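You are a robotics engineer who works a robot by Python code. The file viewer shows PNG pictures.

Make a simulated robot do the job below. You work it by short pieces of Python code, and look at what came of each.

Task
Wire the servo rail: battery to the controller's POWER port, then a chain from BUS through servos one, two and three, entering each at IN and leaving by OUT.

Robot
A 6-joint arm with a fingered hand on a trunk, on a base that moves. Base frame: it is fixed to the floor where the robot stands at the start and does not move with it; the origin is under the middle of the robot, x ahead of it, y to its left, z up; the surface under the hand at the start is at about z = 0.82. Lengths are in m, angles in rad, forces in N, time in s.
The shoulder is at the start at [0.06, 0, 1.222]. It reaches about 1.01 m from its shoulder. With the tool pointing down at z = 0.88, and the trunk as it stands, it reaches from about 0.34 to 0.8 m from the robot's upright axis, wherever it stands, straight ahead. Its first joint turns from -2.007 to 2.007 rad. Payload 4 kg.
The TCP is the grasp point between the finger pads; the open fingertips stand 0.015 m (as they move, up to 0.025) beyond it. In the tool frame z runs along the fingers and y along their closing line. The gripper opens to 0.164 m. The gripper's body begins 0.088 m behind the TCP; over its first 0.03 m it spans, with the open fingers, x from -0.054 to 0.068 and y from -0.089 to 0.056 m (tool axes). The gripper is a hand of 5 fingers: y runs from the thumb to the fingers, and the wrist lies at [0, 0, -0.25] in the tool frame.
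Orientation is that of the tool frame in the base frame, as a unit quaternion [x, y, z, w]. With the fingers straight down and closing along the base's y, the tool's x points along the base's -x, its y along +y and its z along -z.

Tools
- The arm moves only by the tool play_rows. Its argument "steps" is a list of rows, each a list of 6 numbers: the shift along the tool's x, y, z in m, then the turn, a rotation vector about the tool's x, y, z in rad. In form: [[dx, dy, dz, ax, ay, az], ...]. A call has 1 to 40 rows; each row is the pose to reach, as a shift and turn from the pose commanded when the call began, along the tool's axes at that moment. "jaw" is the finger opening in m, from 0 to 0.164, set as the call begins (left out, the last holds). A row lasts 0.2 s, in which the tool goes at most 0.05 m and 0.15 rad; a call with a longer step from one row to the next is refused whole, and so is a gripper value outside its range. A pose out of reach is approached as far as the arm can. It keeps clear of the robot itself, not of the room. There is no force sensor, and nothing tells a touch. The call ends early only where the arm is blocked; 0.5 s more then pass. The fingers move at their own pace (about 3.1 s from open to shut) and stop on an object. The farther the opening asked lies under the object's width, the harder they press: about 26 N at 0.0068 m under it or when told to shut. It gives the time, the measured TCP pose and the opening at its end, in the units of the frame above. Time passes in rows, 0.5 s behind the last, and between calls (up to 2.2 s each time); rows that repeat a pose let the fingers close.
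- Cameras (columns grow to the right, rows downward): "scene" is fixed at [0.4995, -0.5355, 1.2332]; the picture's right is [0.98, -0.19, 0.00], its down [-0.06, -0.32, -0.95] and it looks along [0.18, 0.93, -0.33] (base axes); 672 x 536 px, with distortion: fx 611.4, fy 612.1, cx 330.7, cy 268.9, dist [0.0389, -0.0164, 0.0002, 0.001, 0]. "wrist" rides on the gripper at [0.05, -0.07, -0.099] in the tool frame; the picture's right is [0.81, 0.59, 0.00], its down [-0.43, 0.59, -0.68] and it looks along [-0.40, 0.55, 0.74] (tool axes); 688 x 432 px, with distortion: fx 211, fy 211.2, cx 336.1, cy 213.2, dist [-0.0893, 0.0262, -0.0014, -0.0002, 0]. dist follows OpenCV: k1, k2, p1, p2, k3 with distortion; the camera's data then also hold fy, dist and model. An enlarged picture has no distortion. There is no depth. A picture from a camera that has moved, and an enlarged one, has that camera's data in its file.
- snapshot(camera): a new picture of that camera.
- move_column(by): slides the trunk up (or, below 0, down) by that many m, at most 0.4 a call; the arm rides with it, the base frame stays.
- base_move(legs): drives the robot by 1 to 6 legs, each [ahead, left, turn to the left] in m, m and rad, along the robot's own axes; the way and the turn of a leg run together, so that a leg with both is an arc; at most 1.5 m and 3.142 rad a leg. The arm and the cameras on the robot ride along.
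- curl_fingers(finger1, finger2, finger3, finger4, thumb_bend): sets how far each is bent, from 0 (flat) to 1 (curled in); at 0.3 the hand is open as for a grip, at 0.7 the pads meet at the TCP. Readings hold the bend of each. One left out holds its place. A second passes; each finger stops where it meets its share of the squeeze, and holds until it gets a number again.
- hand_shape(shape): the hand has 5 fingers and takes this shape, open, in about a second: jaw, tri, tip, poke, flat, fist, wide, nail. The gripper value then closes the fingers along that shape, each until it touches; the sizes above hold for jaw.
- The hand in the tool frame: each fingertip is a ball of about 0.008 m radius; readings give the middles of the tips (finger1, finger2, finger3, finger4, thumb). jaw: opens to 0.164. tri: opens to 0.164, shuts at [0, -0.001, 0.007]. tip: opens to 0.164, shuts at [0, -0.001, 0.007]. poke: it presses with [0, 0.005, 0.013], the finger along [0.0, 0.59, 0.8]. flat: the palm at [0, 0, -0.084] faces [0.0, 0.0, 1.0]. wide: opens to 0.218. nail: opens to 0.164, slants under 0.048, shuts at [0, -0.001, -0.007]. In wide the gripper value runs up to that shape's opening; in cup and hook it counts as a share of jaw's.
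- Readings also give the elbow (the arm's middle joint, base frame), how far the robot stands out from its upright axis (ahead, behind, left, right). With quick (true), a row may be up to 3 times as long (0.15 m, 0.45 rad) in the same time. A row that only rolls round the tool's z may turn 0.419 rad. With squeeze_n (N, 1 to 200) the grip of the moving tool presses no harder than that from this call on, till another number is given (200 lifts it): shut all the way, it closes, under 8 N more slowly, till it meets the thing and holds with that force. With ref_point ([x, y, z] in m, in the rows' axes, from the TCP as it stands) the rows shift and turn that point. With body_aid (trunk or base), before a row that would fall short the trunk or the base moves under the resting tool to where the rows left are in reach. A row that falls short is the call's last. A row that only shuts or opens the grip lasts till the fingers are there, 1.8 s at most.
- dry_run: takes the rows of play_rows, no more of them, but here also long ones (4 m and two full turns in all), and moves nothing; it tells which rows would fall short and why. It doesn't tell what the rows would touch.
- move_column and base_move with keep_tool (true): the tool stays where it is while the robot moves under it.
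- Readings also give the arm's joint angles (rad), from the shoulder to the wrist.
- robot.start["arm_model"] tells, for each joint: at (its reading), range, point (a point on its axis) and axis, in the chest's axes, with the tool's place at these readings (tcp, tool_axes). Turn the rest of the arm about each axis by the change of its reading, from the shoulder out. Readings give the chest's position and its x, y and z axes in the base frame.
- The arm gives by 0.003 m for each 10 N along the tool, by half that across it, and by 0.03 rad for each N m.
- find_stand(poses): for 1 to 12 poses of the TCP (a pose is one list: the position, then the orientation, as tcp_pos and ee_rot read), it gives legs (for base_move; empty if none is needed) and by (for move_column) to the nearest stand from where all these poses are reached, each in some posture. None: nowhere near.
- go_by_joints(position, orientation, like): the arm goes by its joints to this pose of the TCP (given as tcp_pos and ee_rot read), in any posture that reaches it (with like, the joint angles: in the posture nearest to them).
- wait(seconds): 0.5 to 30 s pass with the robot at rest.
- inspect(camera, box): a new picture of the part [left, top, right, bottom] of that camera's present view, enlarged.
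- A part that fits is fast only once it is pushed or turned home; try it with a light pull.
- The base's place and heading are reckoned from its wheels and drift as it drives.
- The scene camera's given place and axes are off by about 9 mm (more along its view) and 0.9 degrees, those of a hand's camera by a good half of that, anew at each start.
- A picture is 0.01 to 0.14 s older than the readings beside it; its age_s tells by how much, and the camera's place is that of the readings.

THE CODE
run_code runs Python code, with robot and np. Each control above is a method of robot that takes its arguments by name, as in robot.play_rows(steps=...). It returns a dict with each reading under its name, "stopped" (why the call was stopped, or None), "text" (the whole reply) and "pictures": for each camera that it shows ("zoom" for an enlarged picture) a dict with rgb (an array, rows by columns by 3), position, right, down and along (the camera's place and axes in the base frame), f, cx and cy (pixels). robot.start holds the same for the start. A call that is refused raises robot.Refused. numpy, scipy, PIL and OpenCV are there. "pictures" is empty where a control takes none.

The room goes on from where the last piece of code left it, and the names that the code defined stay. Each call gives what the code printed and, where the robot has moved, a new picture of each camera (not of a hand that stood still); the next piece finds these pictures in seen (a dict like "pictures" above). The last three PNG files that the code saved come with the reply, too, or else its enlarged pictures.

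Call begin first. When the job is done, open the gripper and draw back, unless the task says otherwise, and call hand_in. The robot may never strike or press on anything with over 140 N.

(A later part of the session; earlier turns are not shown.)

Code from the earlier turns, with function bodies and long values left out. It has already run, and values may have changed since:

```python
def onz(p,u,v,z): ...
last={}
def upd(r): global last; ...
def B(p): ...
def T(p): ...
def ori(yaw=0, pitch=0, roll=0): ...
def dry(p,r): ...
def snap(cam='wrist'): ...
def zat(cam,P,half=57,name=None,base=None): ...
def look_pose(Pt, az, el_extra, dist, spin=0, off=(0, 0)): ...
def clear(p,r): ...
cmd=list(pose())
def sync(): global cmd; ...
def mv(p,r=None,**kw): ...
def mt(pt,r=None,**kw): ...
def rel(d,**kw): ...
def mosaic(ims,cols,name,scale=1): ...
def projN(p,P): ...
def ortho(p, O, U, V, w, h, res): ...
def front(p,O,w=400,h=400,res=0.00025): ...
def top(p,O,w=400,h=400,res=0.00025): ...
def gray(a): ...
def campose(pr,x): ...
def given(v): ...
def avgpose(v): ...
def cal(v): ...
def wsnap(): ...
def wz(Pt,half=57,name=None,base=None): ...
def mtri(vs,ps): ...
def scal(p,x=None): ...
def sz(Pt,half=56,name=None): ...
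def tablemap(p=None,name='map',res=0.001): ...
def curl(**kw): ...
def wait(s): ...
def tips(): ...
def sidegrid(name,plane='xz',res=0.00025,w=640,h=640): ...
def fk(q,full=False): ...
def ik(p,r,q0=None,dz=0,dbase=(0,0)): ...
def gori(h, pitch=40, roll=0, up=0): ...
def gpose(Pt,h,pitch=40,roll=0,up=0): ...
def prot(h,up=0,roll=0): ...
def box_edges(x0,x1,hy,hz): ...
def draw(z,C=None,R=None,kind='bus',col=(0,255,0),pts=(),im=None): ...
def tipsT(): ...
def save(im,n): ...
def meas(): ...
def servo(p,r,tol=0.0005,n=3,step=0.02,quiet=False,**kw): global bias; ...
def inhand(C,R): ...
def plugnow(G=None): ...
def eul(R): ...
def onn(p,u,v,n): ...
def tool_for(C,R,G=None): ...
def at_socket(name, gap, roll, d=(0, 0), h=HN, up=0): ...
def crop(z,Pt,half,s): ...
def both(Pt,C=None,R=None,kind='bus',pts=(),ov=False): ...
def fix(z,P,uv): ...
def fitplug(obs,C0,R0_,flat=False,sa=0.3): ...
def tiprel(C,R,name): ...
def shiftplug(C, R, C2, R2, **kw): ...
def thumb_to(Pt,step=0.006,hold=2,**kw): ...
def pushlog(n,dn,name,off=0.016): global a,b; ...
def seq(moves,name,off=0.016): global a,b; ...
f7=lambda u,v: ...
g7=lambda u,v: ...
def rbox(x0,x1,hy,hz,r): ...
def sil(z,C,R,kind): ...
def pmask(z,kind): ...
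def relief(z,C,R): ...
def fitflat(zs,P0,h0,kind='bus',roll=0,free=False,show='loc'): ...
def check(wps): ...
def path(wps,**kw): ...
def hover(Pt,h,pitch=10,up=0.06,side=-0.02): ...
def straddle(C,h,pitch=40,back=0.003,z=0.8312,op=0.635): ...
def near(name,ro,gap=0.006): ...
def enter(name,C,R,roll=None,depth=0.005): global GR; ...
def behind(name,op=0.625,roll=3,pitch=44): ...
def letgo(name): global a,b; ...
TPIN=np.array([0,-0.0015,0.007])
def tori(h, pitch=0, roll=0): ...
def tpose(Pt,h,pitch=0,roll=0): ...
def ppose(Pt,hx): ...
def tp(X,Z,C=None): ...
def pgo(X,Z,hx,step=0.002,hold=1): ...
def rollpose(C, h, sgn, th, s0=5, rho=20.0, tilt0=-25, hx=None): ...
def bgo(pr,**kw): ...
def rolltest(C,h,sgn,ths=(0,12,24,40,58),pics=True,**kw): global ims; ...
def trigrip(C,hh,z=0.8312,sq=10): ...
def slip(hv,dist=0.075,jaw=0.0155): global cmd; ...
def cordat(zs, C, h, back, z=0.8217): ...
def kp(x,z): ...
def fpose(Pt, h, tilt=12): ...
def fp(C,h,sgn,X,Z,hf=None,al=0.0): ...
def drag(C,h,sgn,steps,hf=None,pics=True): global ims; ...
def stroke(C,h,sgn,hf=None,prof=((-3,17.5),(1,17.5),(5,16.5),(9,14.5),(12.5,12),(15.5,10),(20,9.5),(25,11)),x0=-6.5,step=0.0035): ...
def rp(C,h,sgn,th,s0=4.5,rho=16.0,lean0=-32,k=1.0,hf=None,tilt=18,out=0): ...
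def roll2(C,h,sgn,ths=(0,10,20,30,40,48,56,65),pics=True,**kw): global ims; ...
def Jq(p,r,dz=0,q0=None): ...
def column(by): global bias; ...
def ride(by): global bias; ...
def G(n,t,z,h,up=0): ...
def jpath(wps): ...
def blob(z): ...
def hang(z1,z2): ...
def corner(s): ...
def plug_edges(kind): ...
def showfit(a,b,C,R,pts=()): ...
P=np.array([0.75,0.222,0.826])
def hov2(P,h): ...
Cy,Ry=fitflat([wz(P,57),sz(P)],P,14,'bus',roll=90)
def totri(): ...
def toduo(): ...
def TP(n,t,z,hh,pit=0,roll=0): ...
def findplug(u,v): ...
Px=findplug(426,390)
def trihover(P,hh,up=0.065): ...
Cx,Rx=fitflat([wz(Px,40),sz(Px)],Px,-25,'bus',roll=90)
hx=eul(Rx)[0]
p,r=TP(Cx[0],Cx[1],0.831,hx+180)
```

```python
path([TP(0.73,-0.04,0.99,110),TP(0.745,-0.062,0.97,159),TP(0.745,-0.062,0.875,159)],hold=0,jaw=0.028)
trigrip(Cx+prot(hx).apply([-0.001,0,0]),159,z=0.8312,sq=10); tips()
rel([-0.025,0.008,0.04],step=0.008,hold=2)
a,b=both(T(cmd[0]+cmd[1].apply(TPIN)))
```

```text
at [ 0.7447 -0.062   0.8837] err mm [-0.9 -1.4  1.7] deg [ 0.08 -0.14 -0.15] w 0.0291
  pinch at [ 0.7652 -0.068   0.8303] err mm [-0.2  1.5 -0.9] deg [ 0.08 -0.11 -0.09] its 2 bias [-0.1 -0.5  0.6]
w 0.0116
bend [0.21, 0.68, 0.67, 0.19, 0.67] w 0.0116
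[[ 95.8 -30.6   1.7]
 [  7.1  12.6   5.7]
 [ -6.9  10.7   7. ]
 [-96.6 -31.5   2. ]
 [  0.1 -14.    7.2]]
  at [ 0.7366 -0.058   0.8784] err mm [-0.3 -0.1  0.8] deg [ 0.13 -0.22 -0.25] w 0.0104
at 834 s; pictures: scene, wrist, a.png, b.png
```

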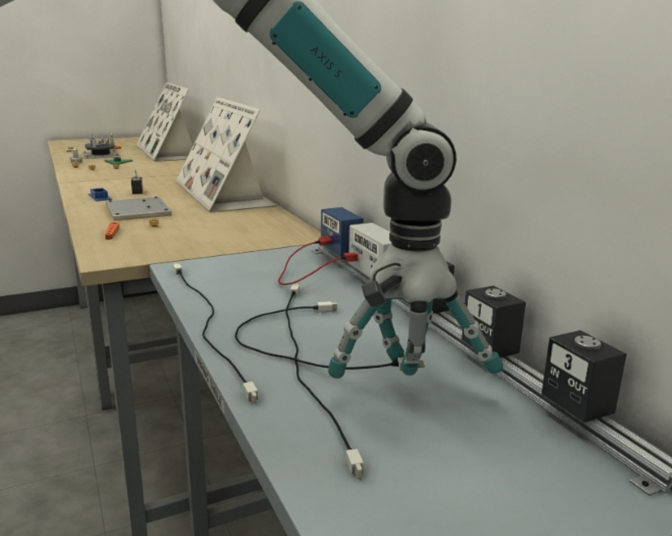

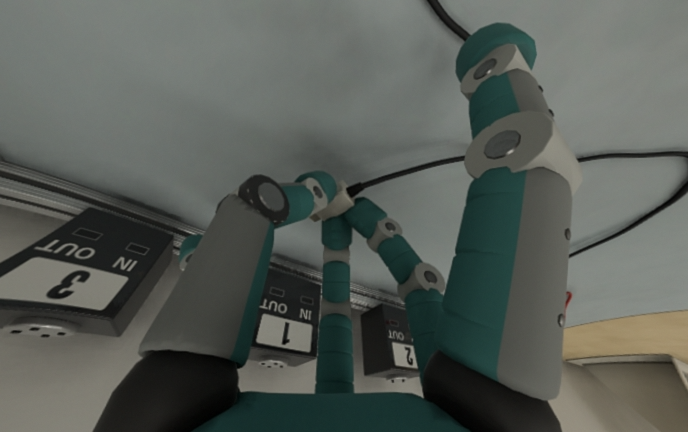

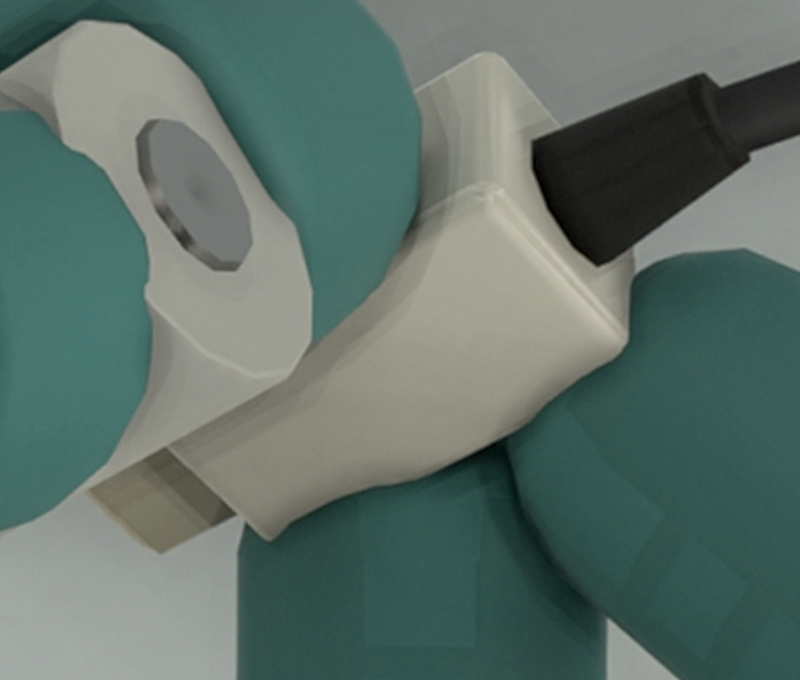

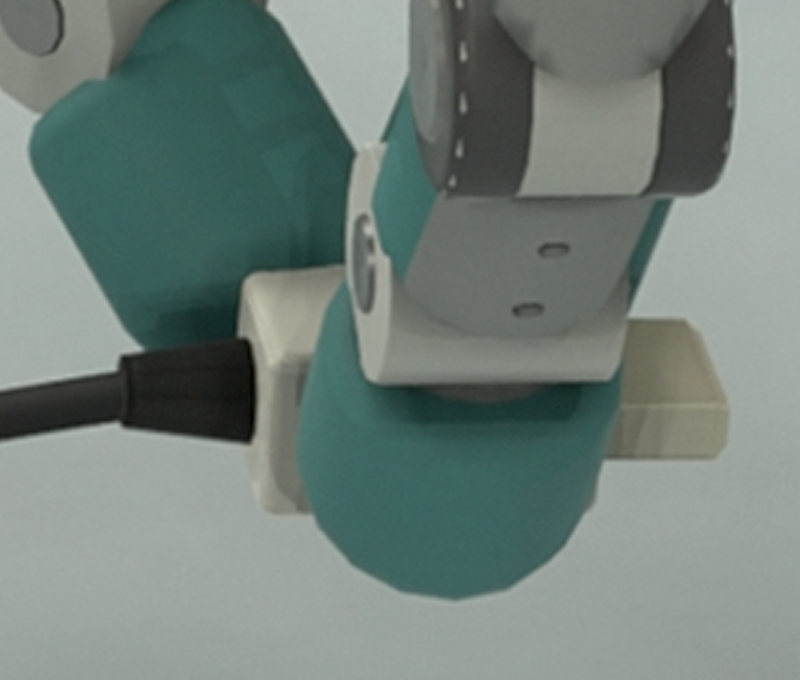

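```python
wps=[TP(0.70,0.04,1.05,120,0),TP(0.70,0.14,1.22,70,8),TP(0.715,0.185,1.36,45,22)]
jpath(wps)
path(wps,step=0.016,astep=0.06,hold=3); wait(4); tips()
Ph=np.array([0.76,0.23,0.88])
z1=sz(Ph,45); z2=wz(Ph,40)
mosaic([z1['rgb'],z2['rgb']],2,'m',0.8)
```

```text
[0.7013 0.0408 1.057 ] [ 0.27  0.49  1.64 -0.    1.   -0.79] 0.0 minJ5 0.84
[0.7011 0.1386 1.2269] [0.16 0.28 1.52 0.14 1.32 0.16] 0.0 minJ5 1.08
[0.7142 0.1821 1.3665] [0.15 0.16 1.37 0.31 1.39 0.61] 0.0 minJ5 1.36
  at [0.7129 0.182  1.3676] err mm [-1.3 -0.1  1.1] deg [ 0.03  0.19 -0.04] w 0.011
bend [0.27, 0.68, 0.68, 0.17, 0.67] w 0.011
[[ 88.7 -29.5   4.8]
 [  8.2   9.5   5.3]
 [ -8.5  10.5   5.9]
 [-98.8 -32.9   0.5]
 [ -0.5 -15.1   7.3]]
at 847 s; pictures: scene, wrist, m.png
```

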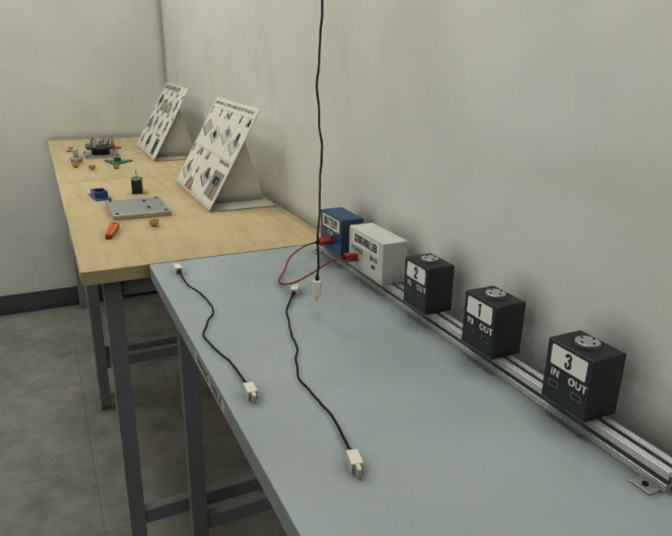

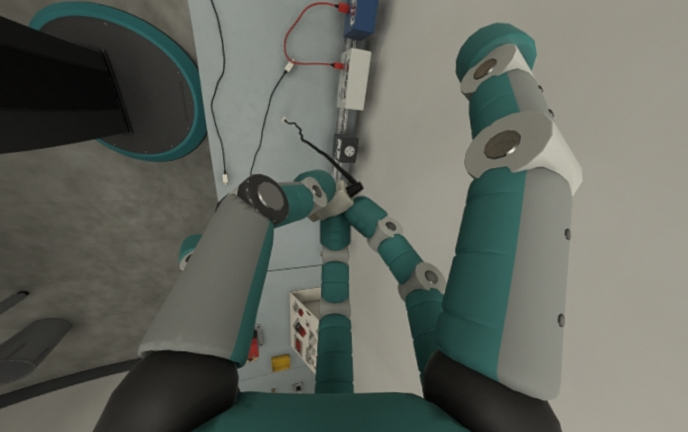

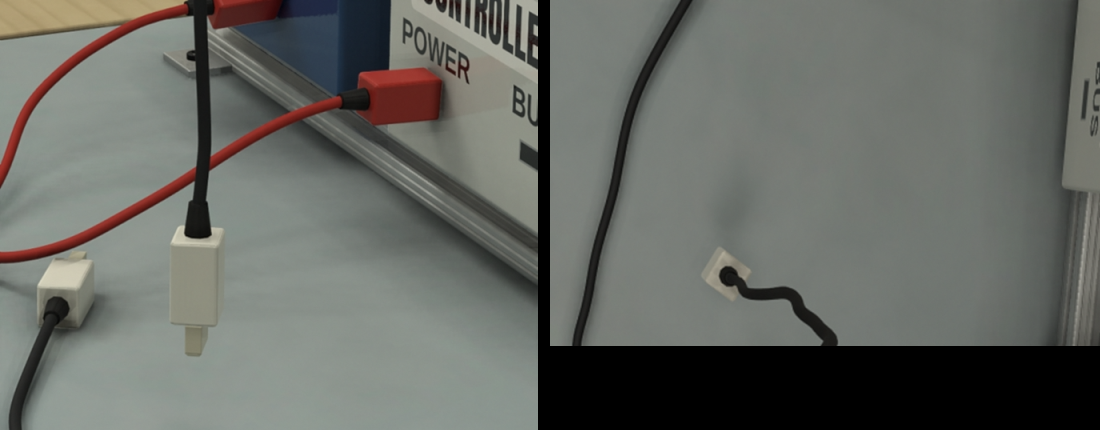

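```python
ims=[z1['rgb']]
mv(*TP(0.715,0.185,1.36,5,22),step=0.005,astep=0.05,hold=2)
for i in range(3):
    ims.append(sz(Ph,45)['rgb']); wait(2)
mosaic(ims,4,'m',0.55)
a=wz(T(cmd[0]+cmd[1].apply(TPIN)),80); save(a['rgb'],'a')
```

```text
at [0.7113 0.1828 1.3664] err mm [-1.2 -0.5 -0.1] deg [0.01 0.26 0.18] w 0.011
at 856 s; pictures: scene, wrist, m.png, a.png
```

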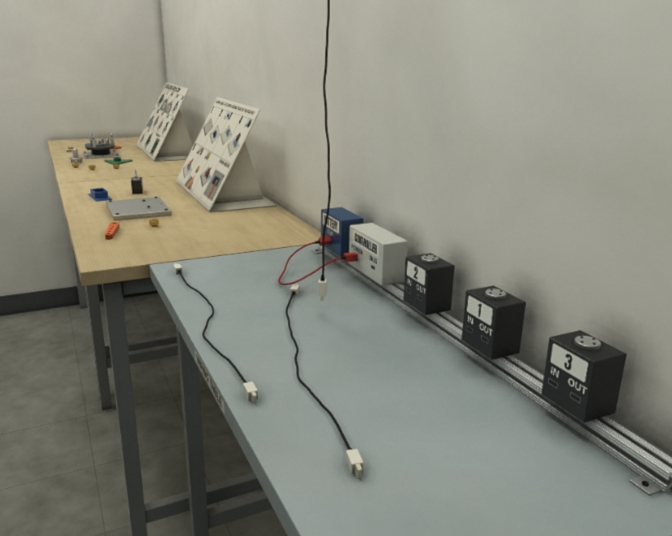

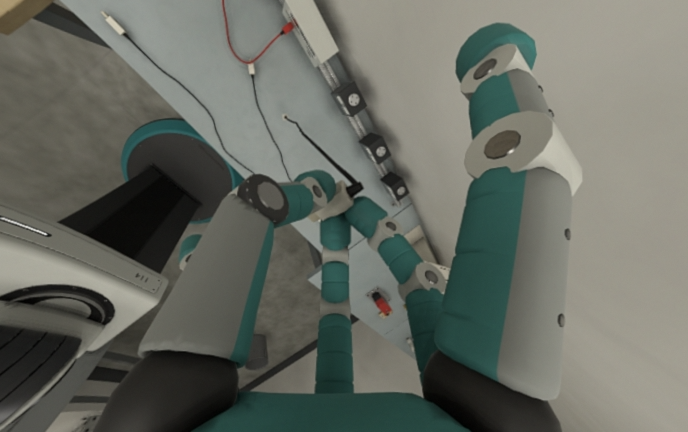

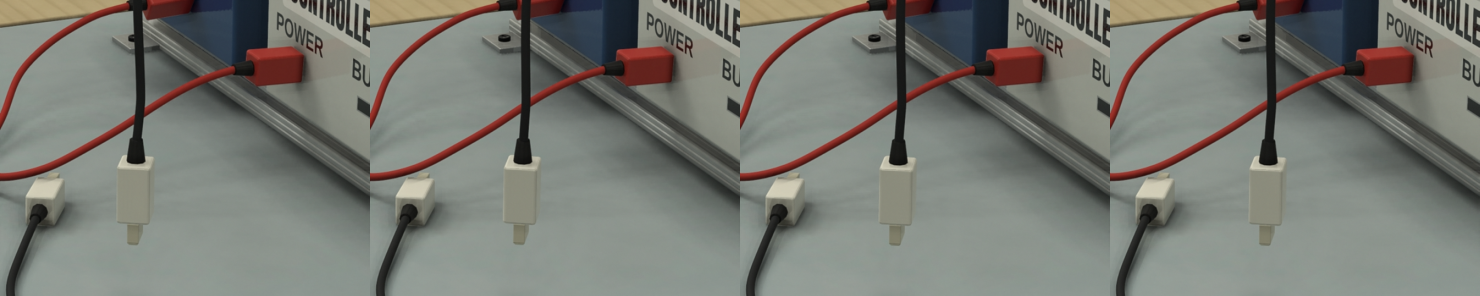

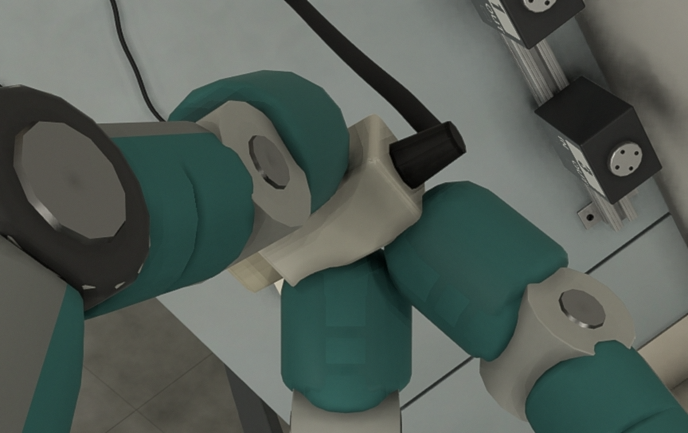

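```python
wps=[TP(0.725,0.1,1.385,5,25),TP(0.74,-0.18,1.375,-5,28)]
jpath(wps); path(wps,step=0.012,astep=0.06,hold=3); wait(4)
Ph=np.array([0.76,-0.18,0.88])
z1=sz(Ph,45); z2=wz(Ph,40); Ph=hang(z1,z2)
mosaic([z1['rgb'],z2['rgb']],2,'m',0.8)
```

```text
[0.7222 0.0982 1.3913] [0.22 0.1  1.39 0.13 1.24 1.25] 0.0 minJ5 1.22
[ 0.7366 -0.1812  1.3812] [0.66 0.48 0.92 0.27 1.33 0.99] 0.0 minJ5 1.24
  at [ 0.7347 -0.181   1.3828] err mm [-1.8  0.2  1.6] deg [0.08 0.14 0.18] w 0.011
hanging plug [ 0.7564 -0.1698  0.8965] view heading 50.0 blobs [284.1375 143.1112] [324.3329 209.4291]
at 869 s; pictures: scene, wrist, m.png
```

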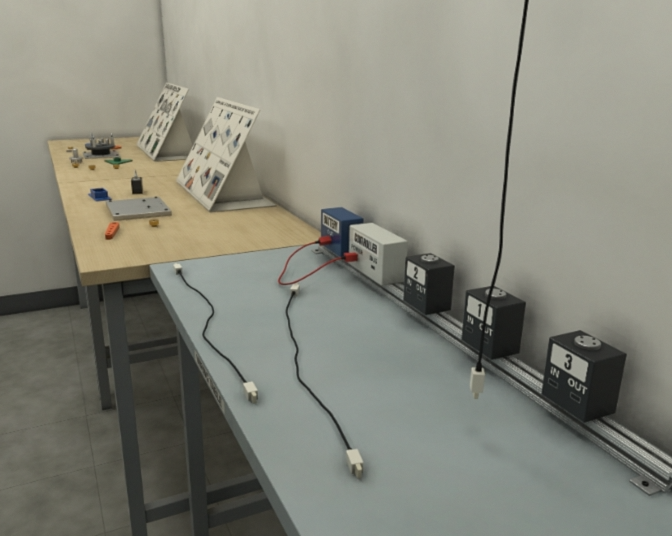

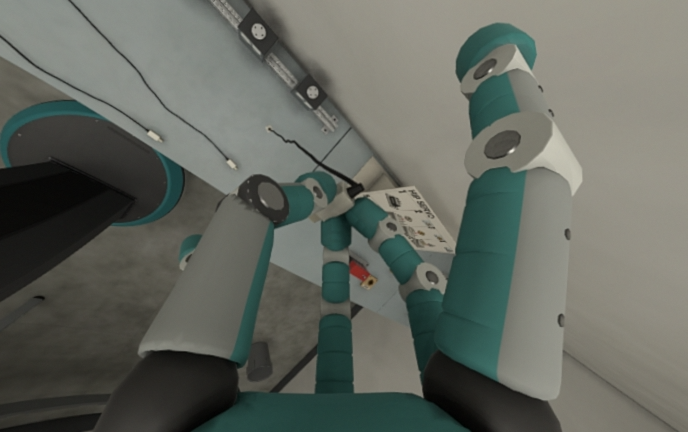

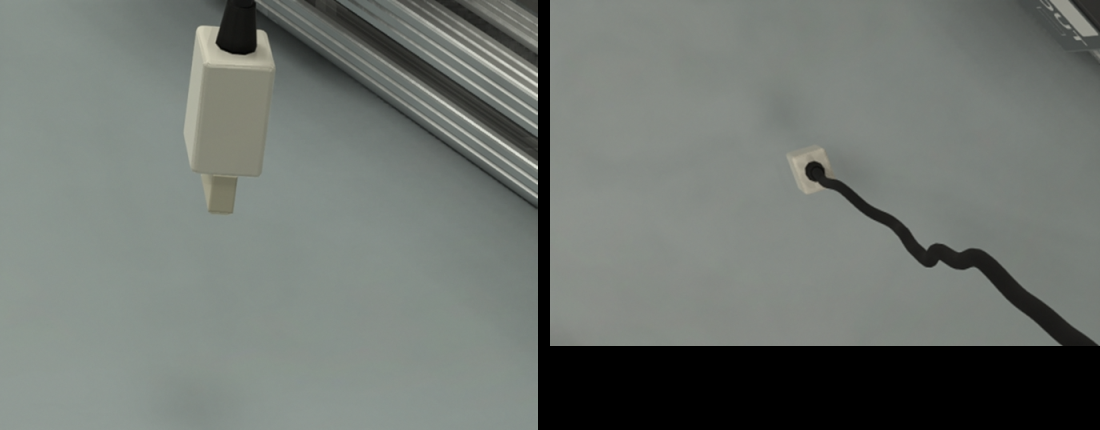

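```python
def laydown(pf,P0,zt,dirn,Pl,prof=((0.004,0),(0.06,-0.006),(0.12,-0.02),(0.165,-0.05),(0.185,-0.10))):
    ims=[]; d=prot(dirn).apply([1,0,0])
    wps=[pf(P0[0]+d[0]*s,P0[1]+d[1]*s,zt+dz) for s,dz in prof]; check(wps)
    for w_ in wps:
        mv(*w_,step=0.009,hold=1,quiet=True); ims.append(sz(Pl,55)['rgb'])
    mosaic(ims,3,'m',0.55)
laydown(lambda n,t,z:TP(n,t,z,-5,25),(0.74,-0.18),1.319,149,np.array([0.745,-0.165,0.84]))
```

```text
at 881 s; pictures: scene, wrist, m.png
```

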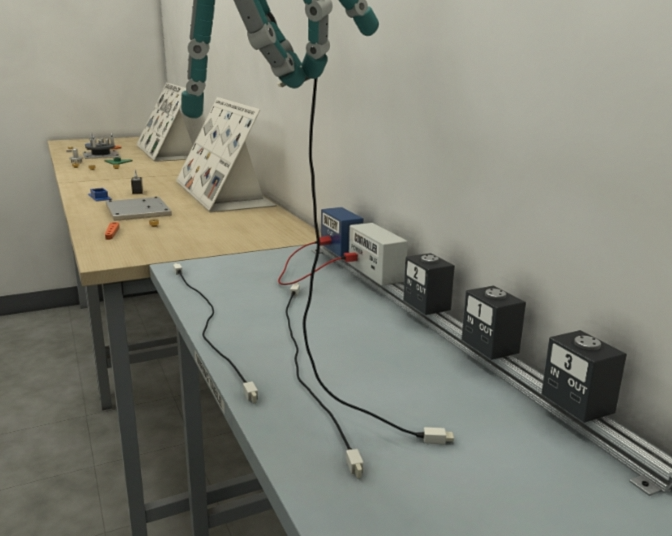

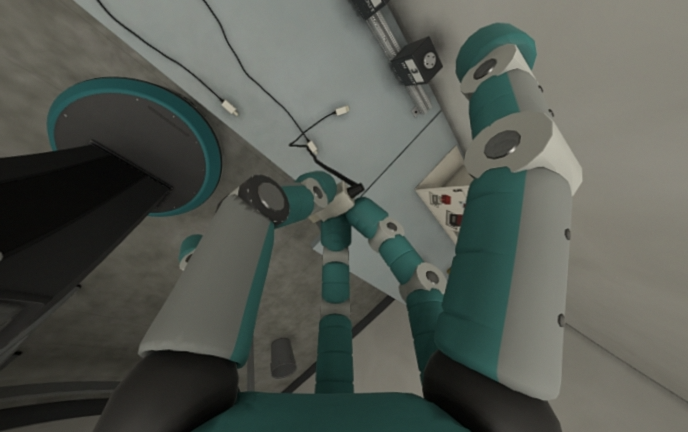

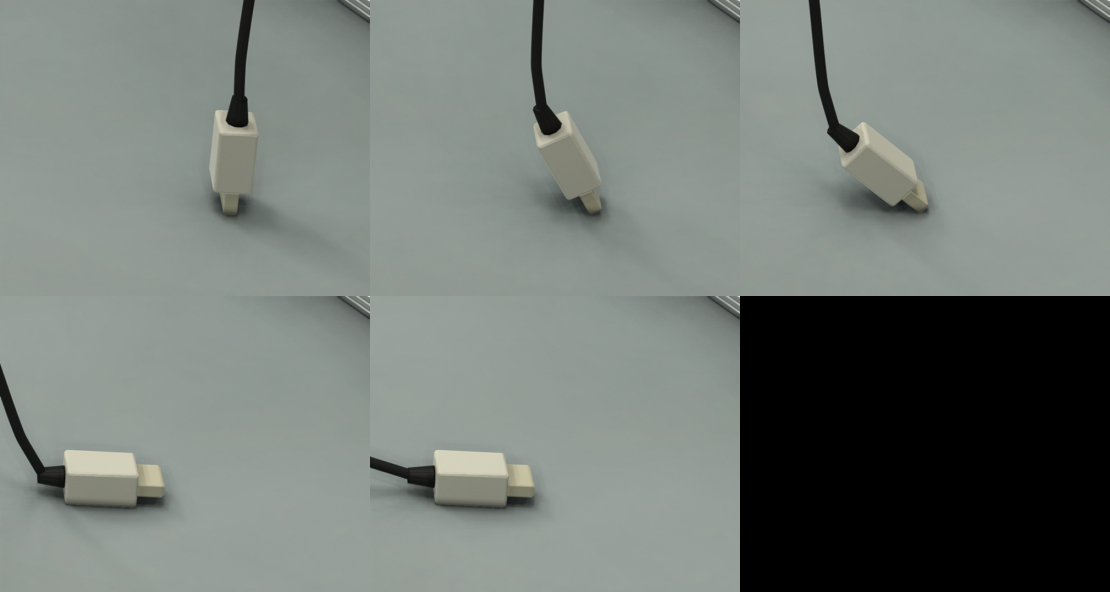

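```python
wps=[TP(0.62,0.03,1.12,50,10),TP(0.67,0.14,0.99,130,0),TP(0.72,0.205,0.90,200,0),TP(0.728,0.215,0.85,200,0)]
jpath(wps); path(wps,step=0.014,astep=0.09,hold=1)
servo(*TP(0.728,0.215,0.8310,200),step=0.004,n=2)
mv(cmd[0],hold=4,jaw=0.026,squeeze_n=200,quiet=True)
rel([-0.005,0,0.04],step=0.008,hold=0,quiet=True)
mv(*TP(0.68,0.17,1.0,130),hold=1)
mosaic([sz(np.array([0.728,0.215,0.826]),30)['rgb'],sz(np.array([0.735,-0.155,0.826]),30)['rgb']],2,'m',0.7)
```

```text
[0.6204 0.0281 1.1269] [0.42 0.19 1.89 0.2  1.02 0.18] 0.0 minJ5 0.91
[0.6711 0.141  0.997 ] [ 0.09  0.47  1.85 -0.    0.82 -0.79] 0.0 minJ5 0.82
[0.7195 0.2064 0.907 ] [-0.03  0.74  1.68 -0.    0.73 -1.89] 0.0 minJ5 0.73
[0.7275 0.2164 0.857 ] [-0.05  0.86  1.62 -0.    0.67 -1.87] 0.0 minJ5 0.67
  at [0.7259 0.2151 0.8572] err mm [-1.6 -1.3  0.2] deg [-0.22 -0.13 -0.11] w 0.0119
  pinch at [0.7313 0.2177 0.8306] err mm [-0.8  1.1 -0.4] deg [-0.02  0.4   0.49] its 2 bias [-0.8  0.3  0.4]
  at [0.6806 0.1697 1.006 ] err mm [-0.6 -1.3 -1. ] deg [-0.16 -0.04  0.06] w 0.0271
at 901 s; pictures: scene, wrist, m.png
```

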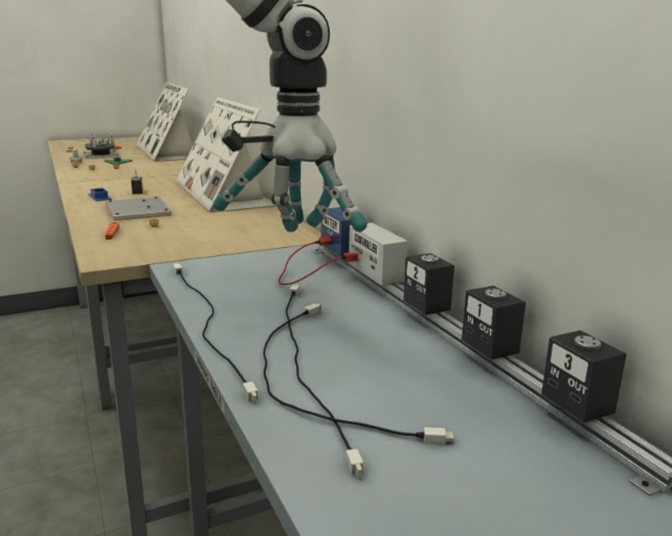

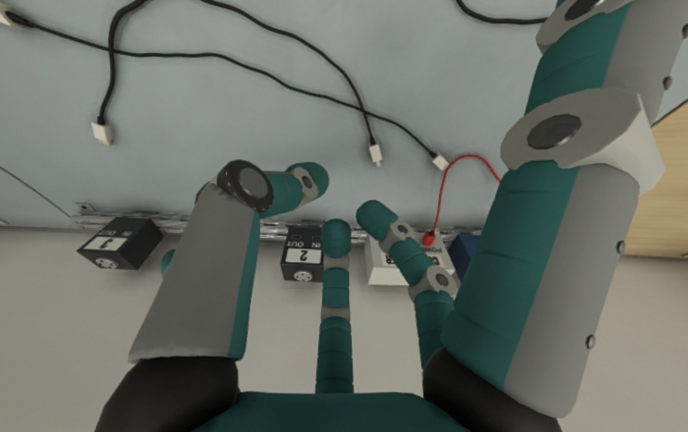

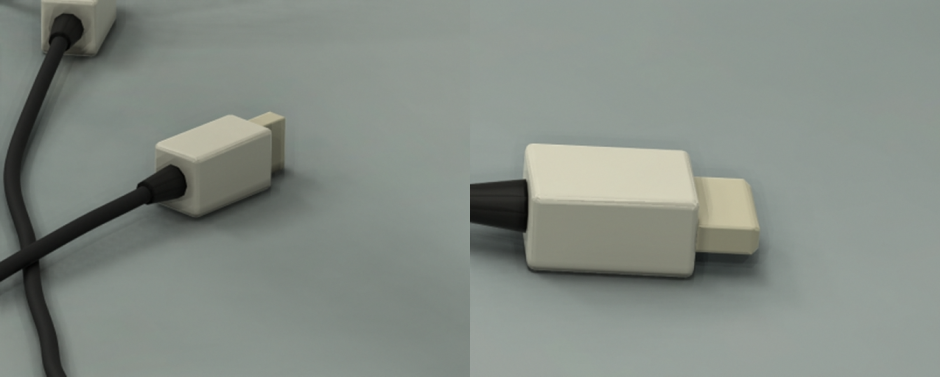

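```python
Px=findplug(312,309)
mv(*trihover(Px,25),hold=5,jaw=0.06,astep=0.12)
Cx,Rx=fitflat([wz(Px,57),sz(Px)],Px,25,'bus',roll=0); hx=eul(Rx)[0]; tips()
```

```text
at [0.712  0.214  0.8976] err mm [-1.   0.6 -0.4] deg [ 0.1   0.13 -0.15] w 0.0602
plug [0.7264 0.2258 0.8265] h,up,roll [24.5 -0.   0. ] misfit 0.071
bend [0.0, 0.56, 0.55, 0.0, 0.55] w 0.0602
[[ 112.9  -37.2  -11. ]
 [  21.9   31.4    6.2]
 [ -21.8   31.4    5.6]
 [-112.2  -36.1   -9.4]
 [   0.4  -37.6    6.1]]
at 905 s; pictures: scene, wrist, loc.png
```

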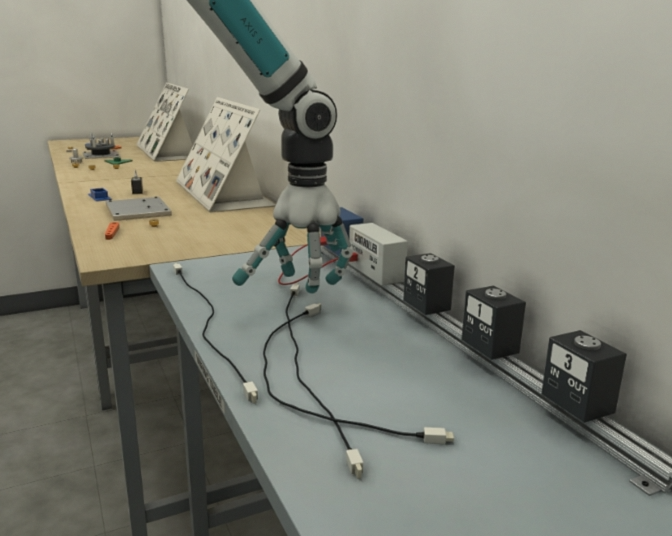

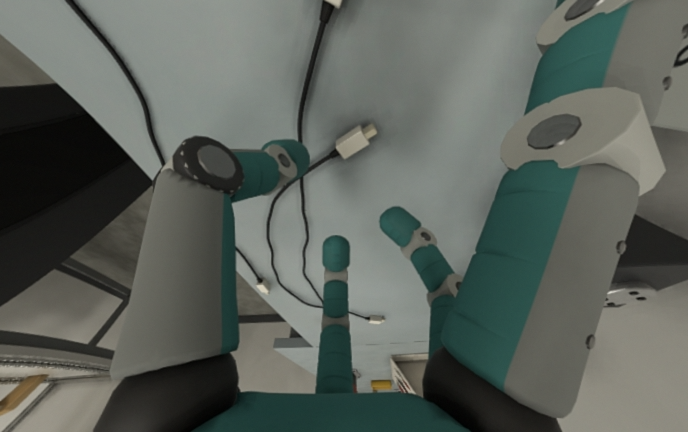

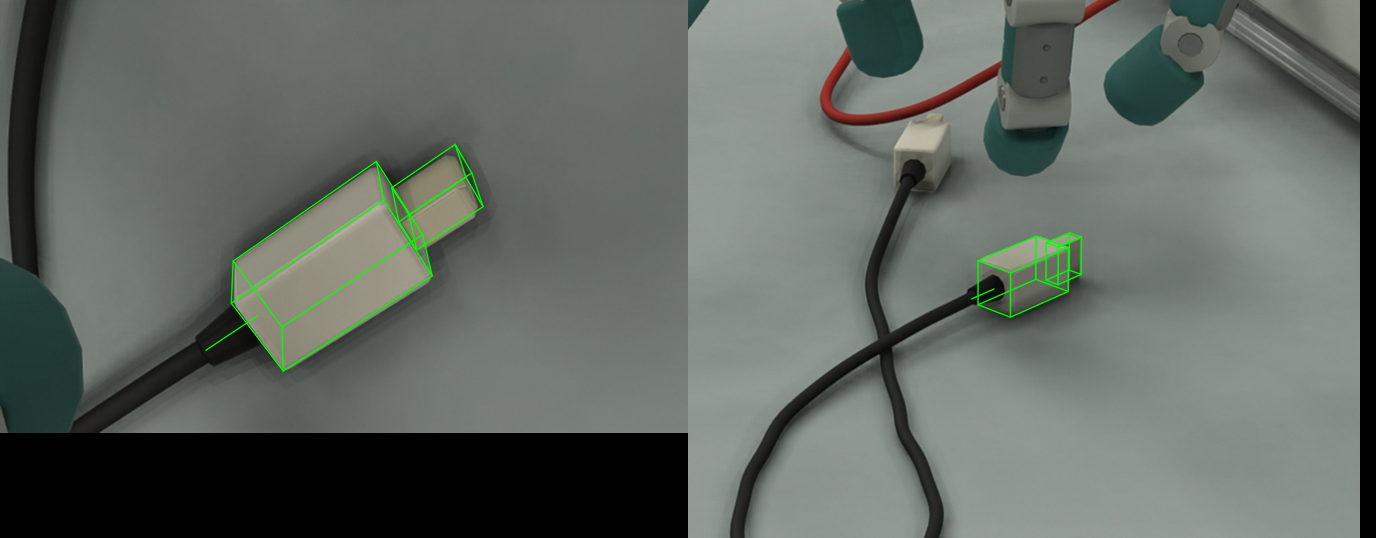

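```python
def padroll(C,h,sgn,jaw=0.04,prof=((-12.5,0),(-9,2.5),(-5,5),(-1,7.3),(3,9),(8,10),(12,14)),z0=0.8303,pics=True):
    # sgn=+1: push toward the plug's left
    hh=h+180 if sgn>0 else h; dv=prot(h).apply([0,sgn,0]); r=tori(hh)
    mv(*tpose(np.array([C[0],C[1],0.89]),hh),hold=2,jaw=jaw,astep=0.14,quiet=True)
    th=np.array(last['fingertips'][4]); th=np.array([0,th[1],0.0068])
    def pp(X,Z): P=C+dv*X/1000; P[2]=z0+Z/1000; return B(P)-r.apply(th),r
    mv(*pp(-18,20),step=0.02,hold=0,quiet=True); servo(*pp(-17,0),step=0.006,n=2)
    ims=[]
    for X,Z in prof:
        bgo(pp(X,Z),step=0.002,hold=1 if pics else 0)
        if pics: ims.append(wz(C+dv*0.006,65)['rgb'])
    bgo(pp(prof[-1][0]-4,45),step=0.01,hold=1)
    if pics: ims.append(wz(C+dv*0.006,65)['rgb']); mosaic(ims,4,'m',0.55)
padroll(Cx,hx,1)
```

```text
pinch at [0.7256 0.2369 0.83  ] err mm [-0.8  0.2 -0.1] deg [ 0.06 -0.13  0.22] its 2 bias [-0.9 -0.2  0.2]
at 922 s; pictures: scene, wrist, m.png
```

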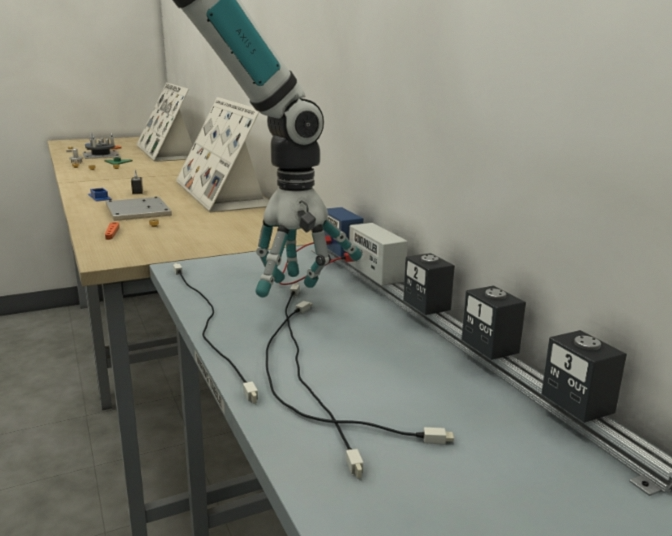

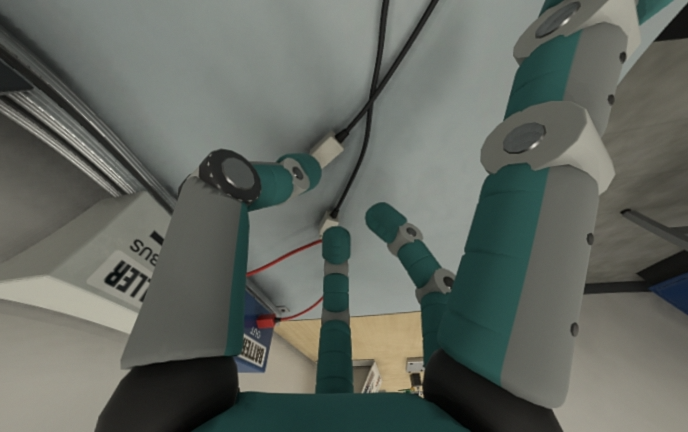

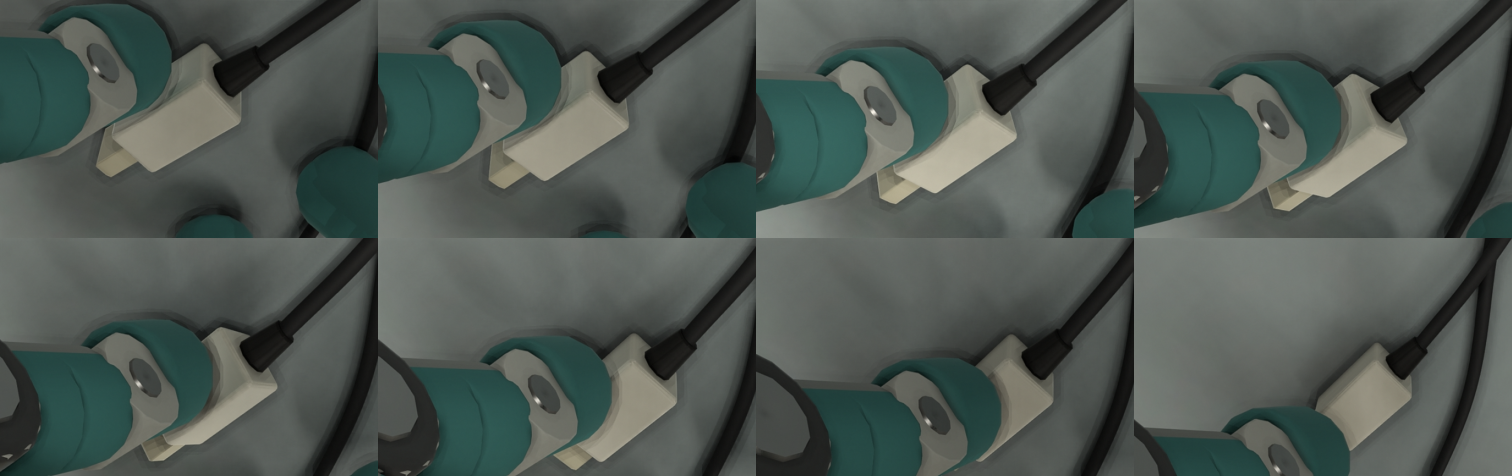

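```python
path([TP(0.68,0.22,1.0,190),TP(0.68,0.05,1.0,60),G(0.68,-0.08,0.98,-10,-15)],hold=0,astep=0.14)
toduo(); column(1.0-last['chest position'][2])
Py=findplug(436,435); print(Py)
jpath([hov2(Py,-31),gpose(Py,-33,40)])
mv(*hov2(Py,-31),hold=2,astep=0.1)
Cy,Ry=fitflat([wz(Py,57),sz(Py)],Py,-31,'bus',roll=90); hy=eul(Ry)[0]
```

```text
at [ 0.6814 -0.0812  0.9878] err mm [ 0.1 -1.  -0.5] deg [ 0.15 -0.04 -0.05] w 0.0404
chest [0.0498, 0.2096, 1.0015]
[ 0.7213 -0.1531  0.826 ]
[ 0.6651 -0.1426  0.8944] [0.59 0.26 2.05 0.18 0.18 1.04] 0.0 minJ5 0.18
[ 0.7206 -0.1526  0.8344] [ 0.54  0.48  1.92 -0.51  0.05  1.79] 0.0 minJ5 0.05
  at [ 0.6647 -0.1444  0.8944] err mm [-0.4 -1.8 -0. ] deg [-0.28 -0.03  0.07] w 0.1048
plug [ 0.7185 -0.1536  0.826 ] h,up,roll [-27.9  -0.   90. ] misfit 0.061
at 942 s; pictures: scene, wrist, loc.png
```

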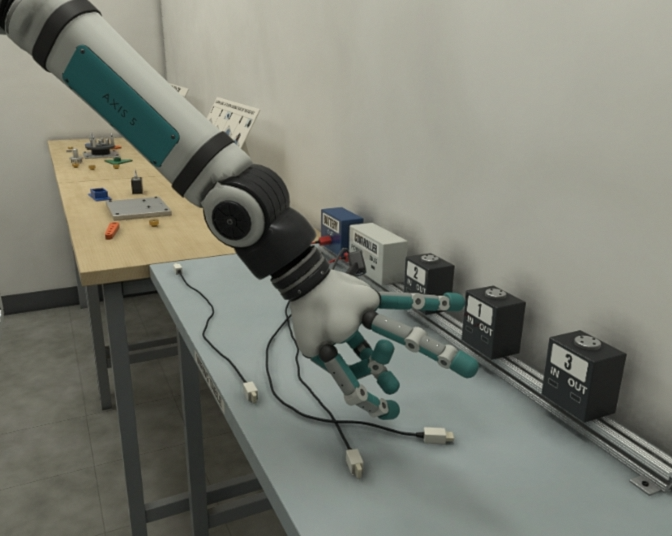

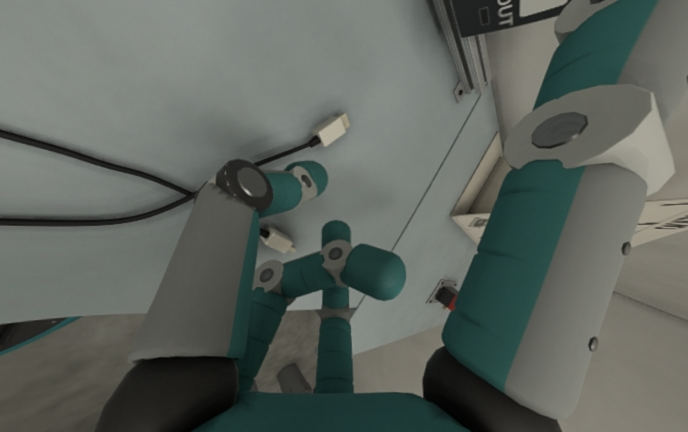

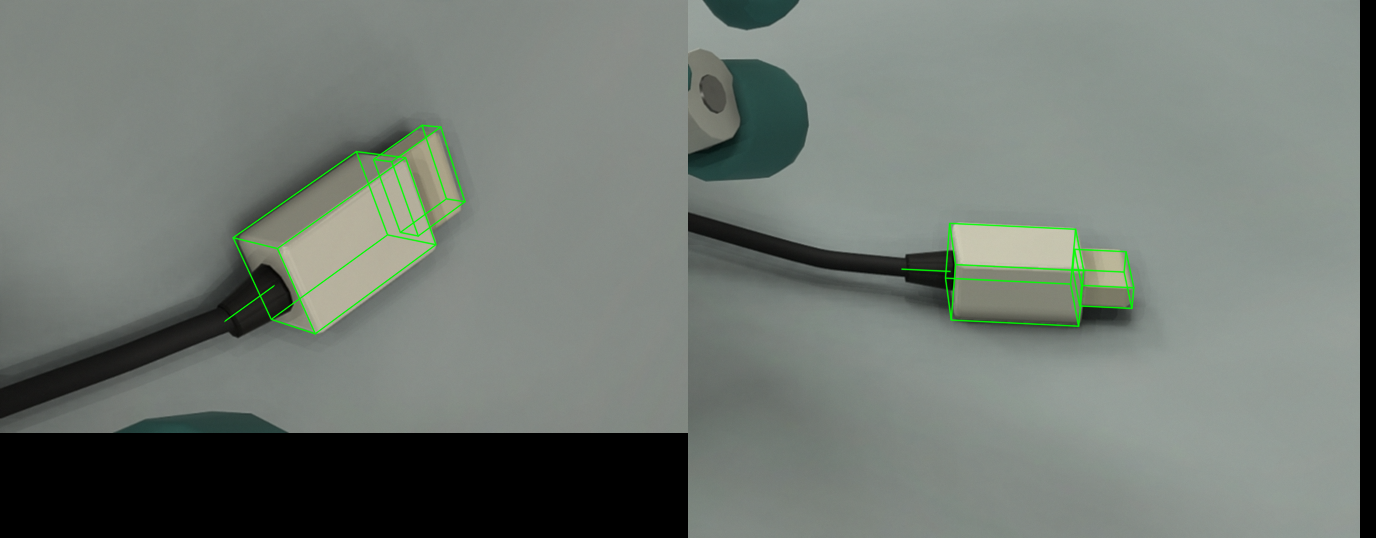

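```python
column(-0.12)
straddle(Cy,hy,42,back=0.003,op=0.64,z=0.8310)
a0,b0=both(Cy)
curl(thumb_bend=0.70,finger3=0.76); tips()
a1,b1=both(Cy)
rel([0,0,0.03],step=0.006,hold=2); tips()
a,b=both(Cy+[0,0,0.03])
mosaic([a0['rgb'],b0['rgb'],a1['rgb'],b1['rgb']],4,'m',0.42)
```

```text
chest [0.0501, 0.2099, 0.8839]
J [0.56 0.26 0.   1.89 0.1  0.26 1.13]
[[ 0.8066 -0.1213  0.9181]
 [ 0.7352 -0.2428  0.9108]]
  pinch at [ 0.7159 -0.1525  0.848 ] err mm [ 0.1 -0.4 -1. ] deg [0.15 0.16 0.03] its 2 bias [ 0.3 -0.3 -0.7]
  pinch at [ 0.7156 -0.152   0.8313] err mm [-0.2  0.2  0.3] deg [0.07 0.17 0.01] its 2 bias [-0.4  0.5 -0.2]
bend [0.0, 0.0, 0.69, 1.0, 0.69] w 0.1066
[[117.9 -37.4 -15.4]
 [ 68.8  94.8 -10.8]
 [ -5.8  10.7   6.7]
 [ 20.7   5.1 -46.8]
 [ -0.2 -13.8   9.2]]
  at [ 0.715  -0.1495  0.8675] err mm [-0.3  2.6 -2.1] deg [0.12 0.05 0.01] w 0.1066
bend [0.0, 0.0, 0.69, 1.0, 0.69] w 0.1066
[[117.9 -37.4 -15.4]
 [ 68.8  94.8 -10.8]
 [ -6.2   9.3   5.7]
 [ 20.7   5.1 -46.8]
 [  0.5 -15.6   8.9]]
at 953 s; pictures: scene, wrist, a.png, b.png, m.png
```

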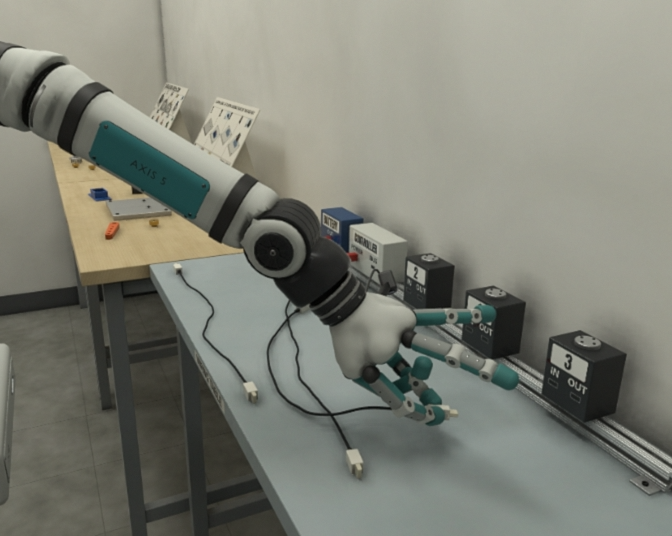

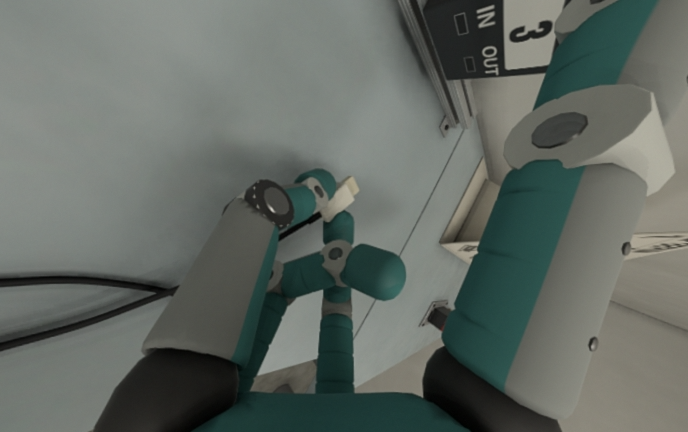

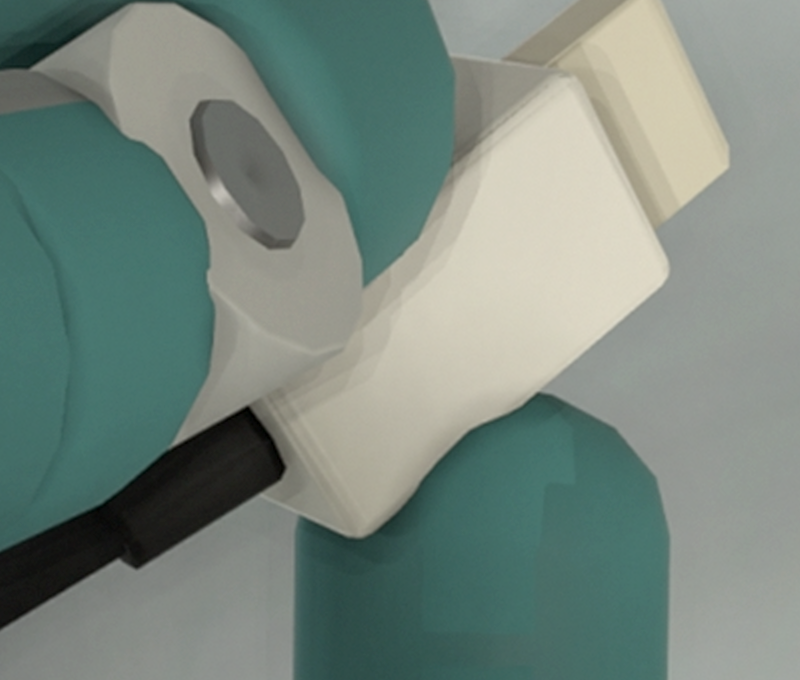

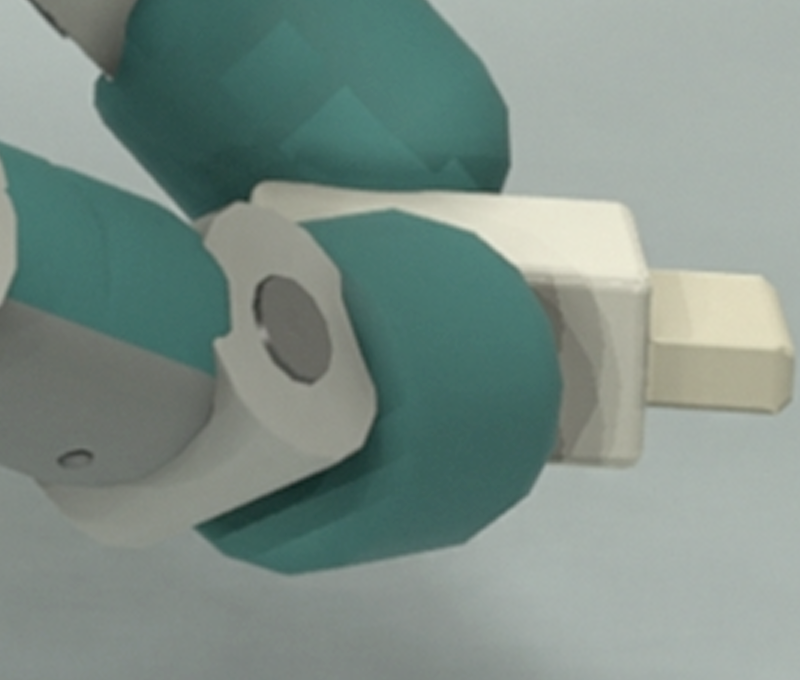

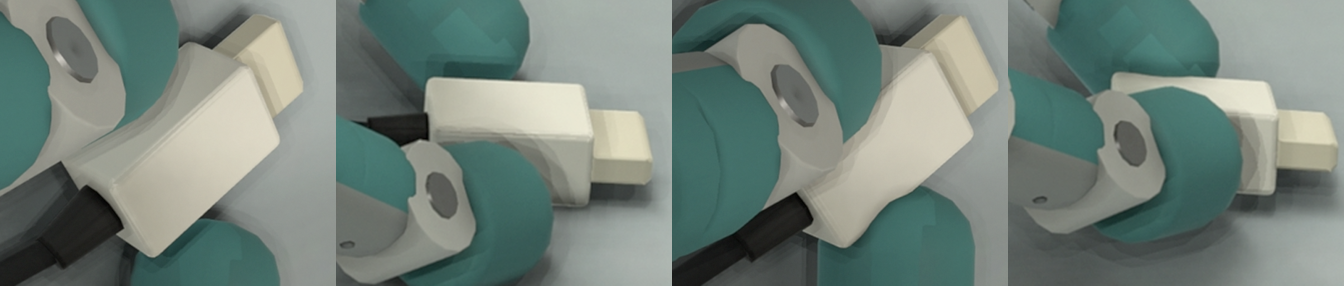

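```python
wps=[G(0.68,-0.05,0.91,-10,0),G(0.66,0.07,0.90,0,-5)]
jpath(wps); path(wps,step=0.02,astep=0.08,hold=0)
ride(0.32)
ims=[]; Pl=np.array([0.715,0.23,0.84])
wps=[G(0.67,0.13,1.28,0,0),G(0.68,0.16,1.305,0,0),G(0.69,0.175,1.32,0,0)]
jpath(wps)
for w_ in wps:
    mv(*w_,step=0.012,hold=1,quiet=True); ims.append(sz(Pl,35)['rgb'])
mosaic(ims,3,'m',0.6); tips()
```

```text
[ 0.6791 -0.0499  0.9184] [ 0.53 -0.01  1.99  0.45  0.53  0.59] 0.0 minJ5 0.37
[0.6599 0.07   0.9085] [ 0.32 -0.13  2.11  0.33  0.6   0.71] 0.0 minJ5 0.55
  at [0.6601 0.0687 0.9089] err mm [ 0.2 -1.2  0.4] deg [ 0.23 -0.16 -0.11] w 0.1066
chest [0.0504, 0.2098, 1.2013] [0.6608 0.0718 1.2277]
[0.6691 0.13   1.2884] [ 0.17 -0.23  2.08  0.19  0.61  0.97] 0.0 minJ5 0.6
[0.6791 0.16   1.3134] [ 0.08 -0.22  2.01  0.09  0.66  1.12] 0.0 minJ5 0.66
[0.6891 0.175  1.3284] [ 0.04 -0.2   1.96  0.04  0.69  1.19] 0.0 minJ5 0.69
bend [0.0, 0.0, 0.69, 1.0, 0.69] w 0.1065
[[117.9 -37.4 -15.4]
 [ 68.8  94.8 -10.8]
 [ -6.2   9.3   5.7]
 [ 20.7   5.1 -46.8]
 [  0.5 -15.6   8.9]]
at 966 s; pictures: scene, wrist, m.png
```

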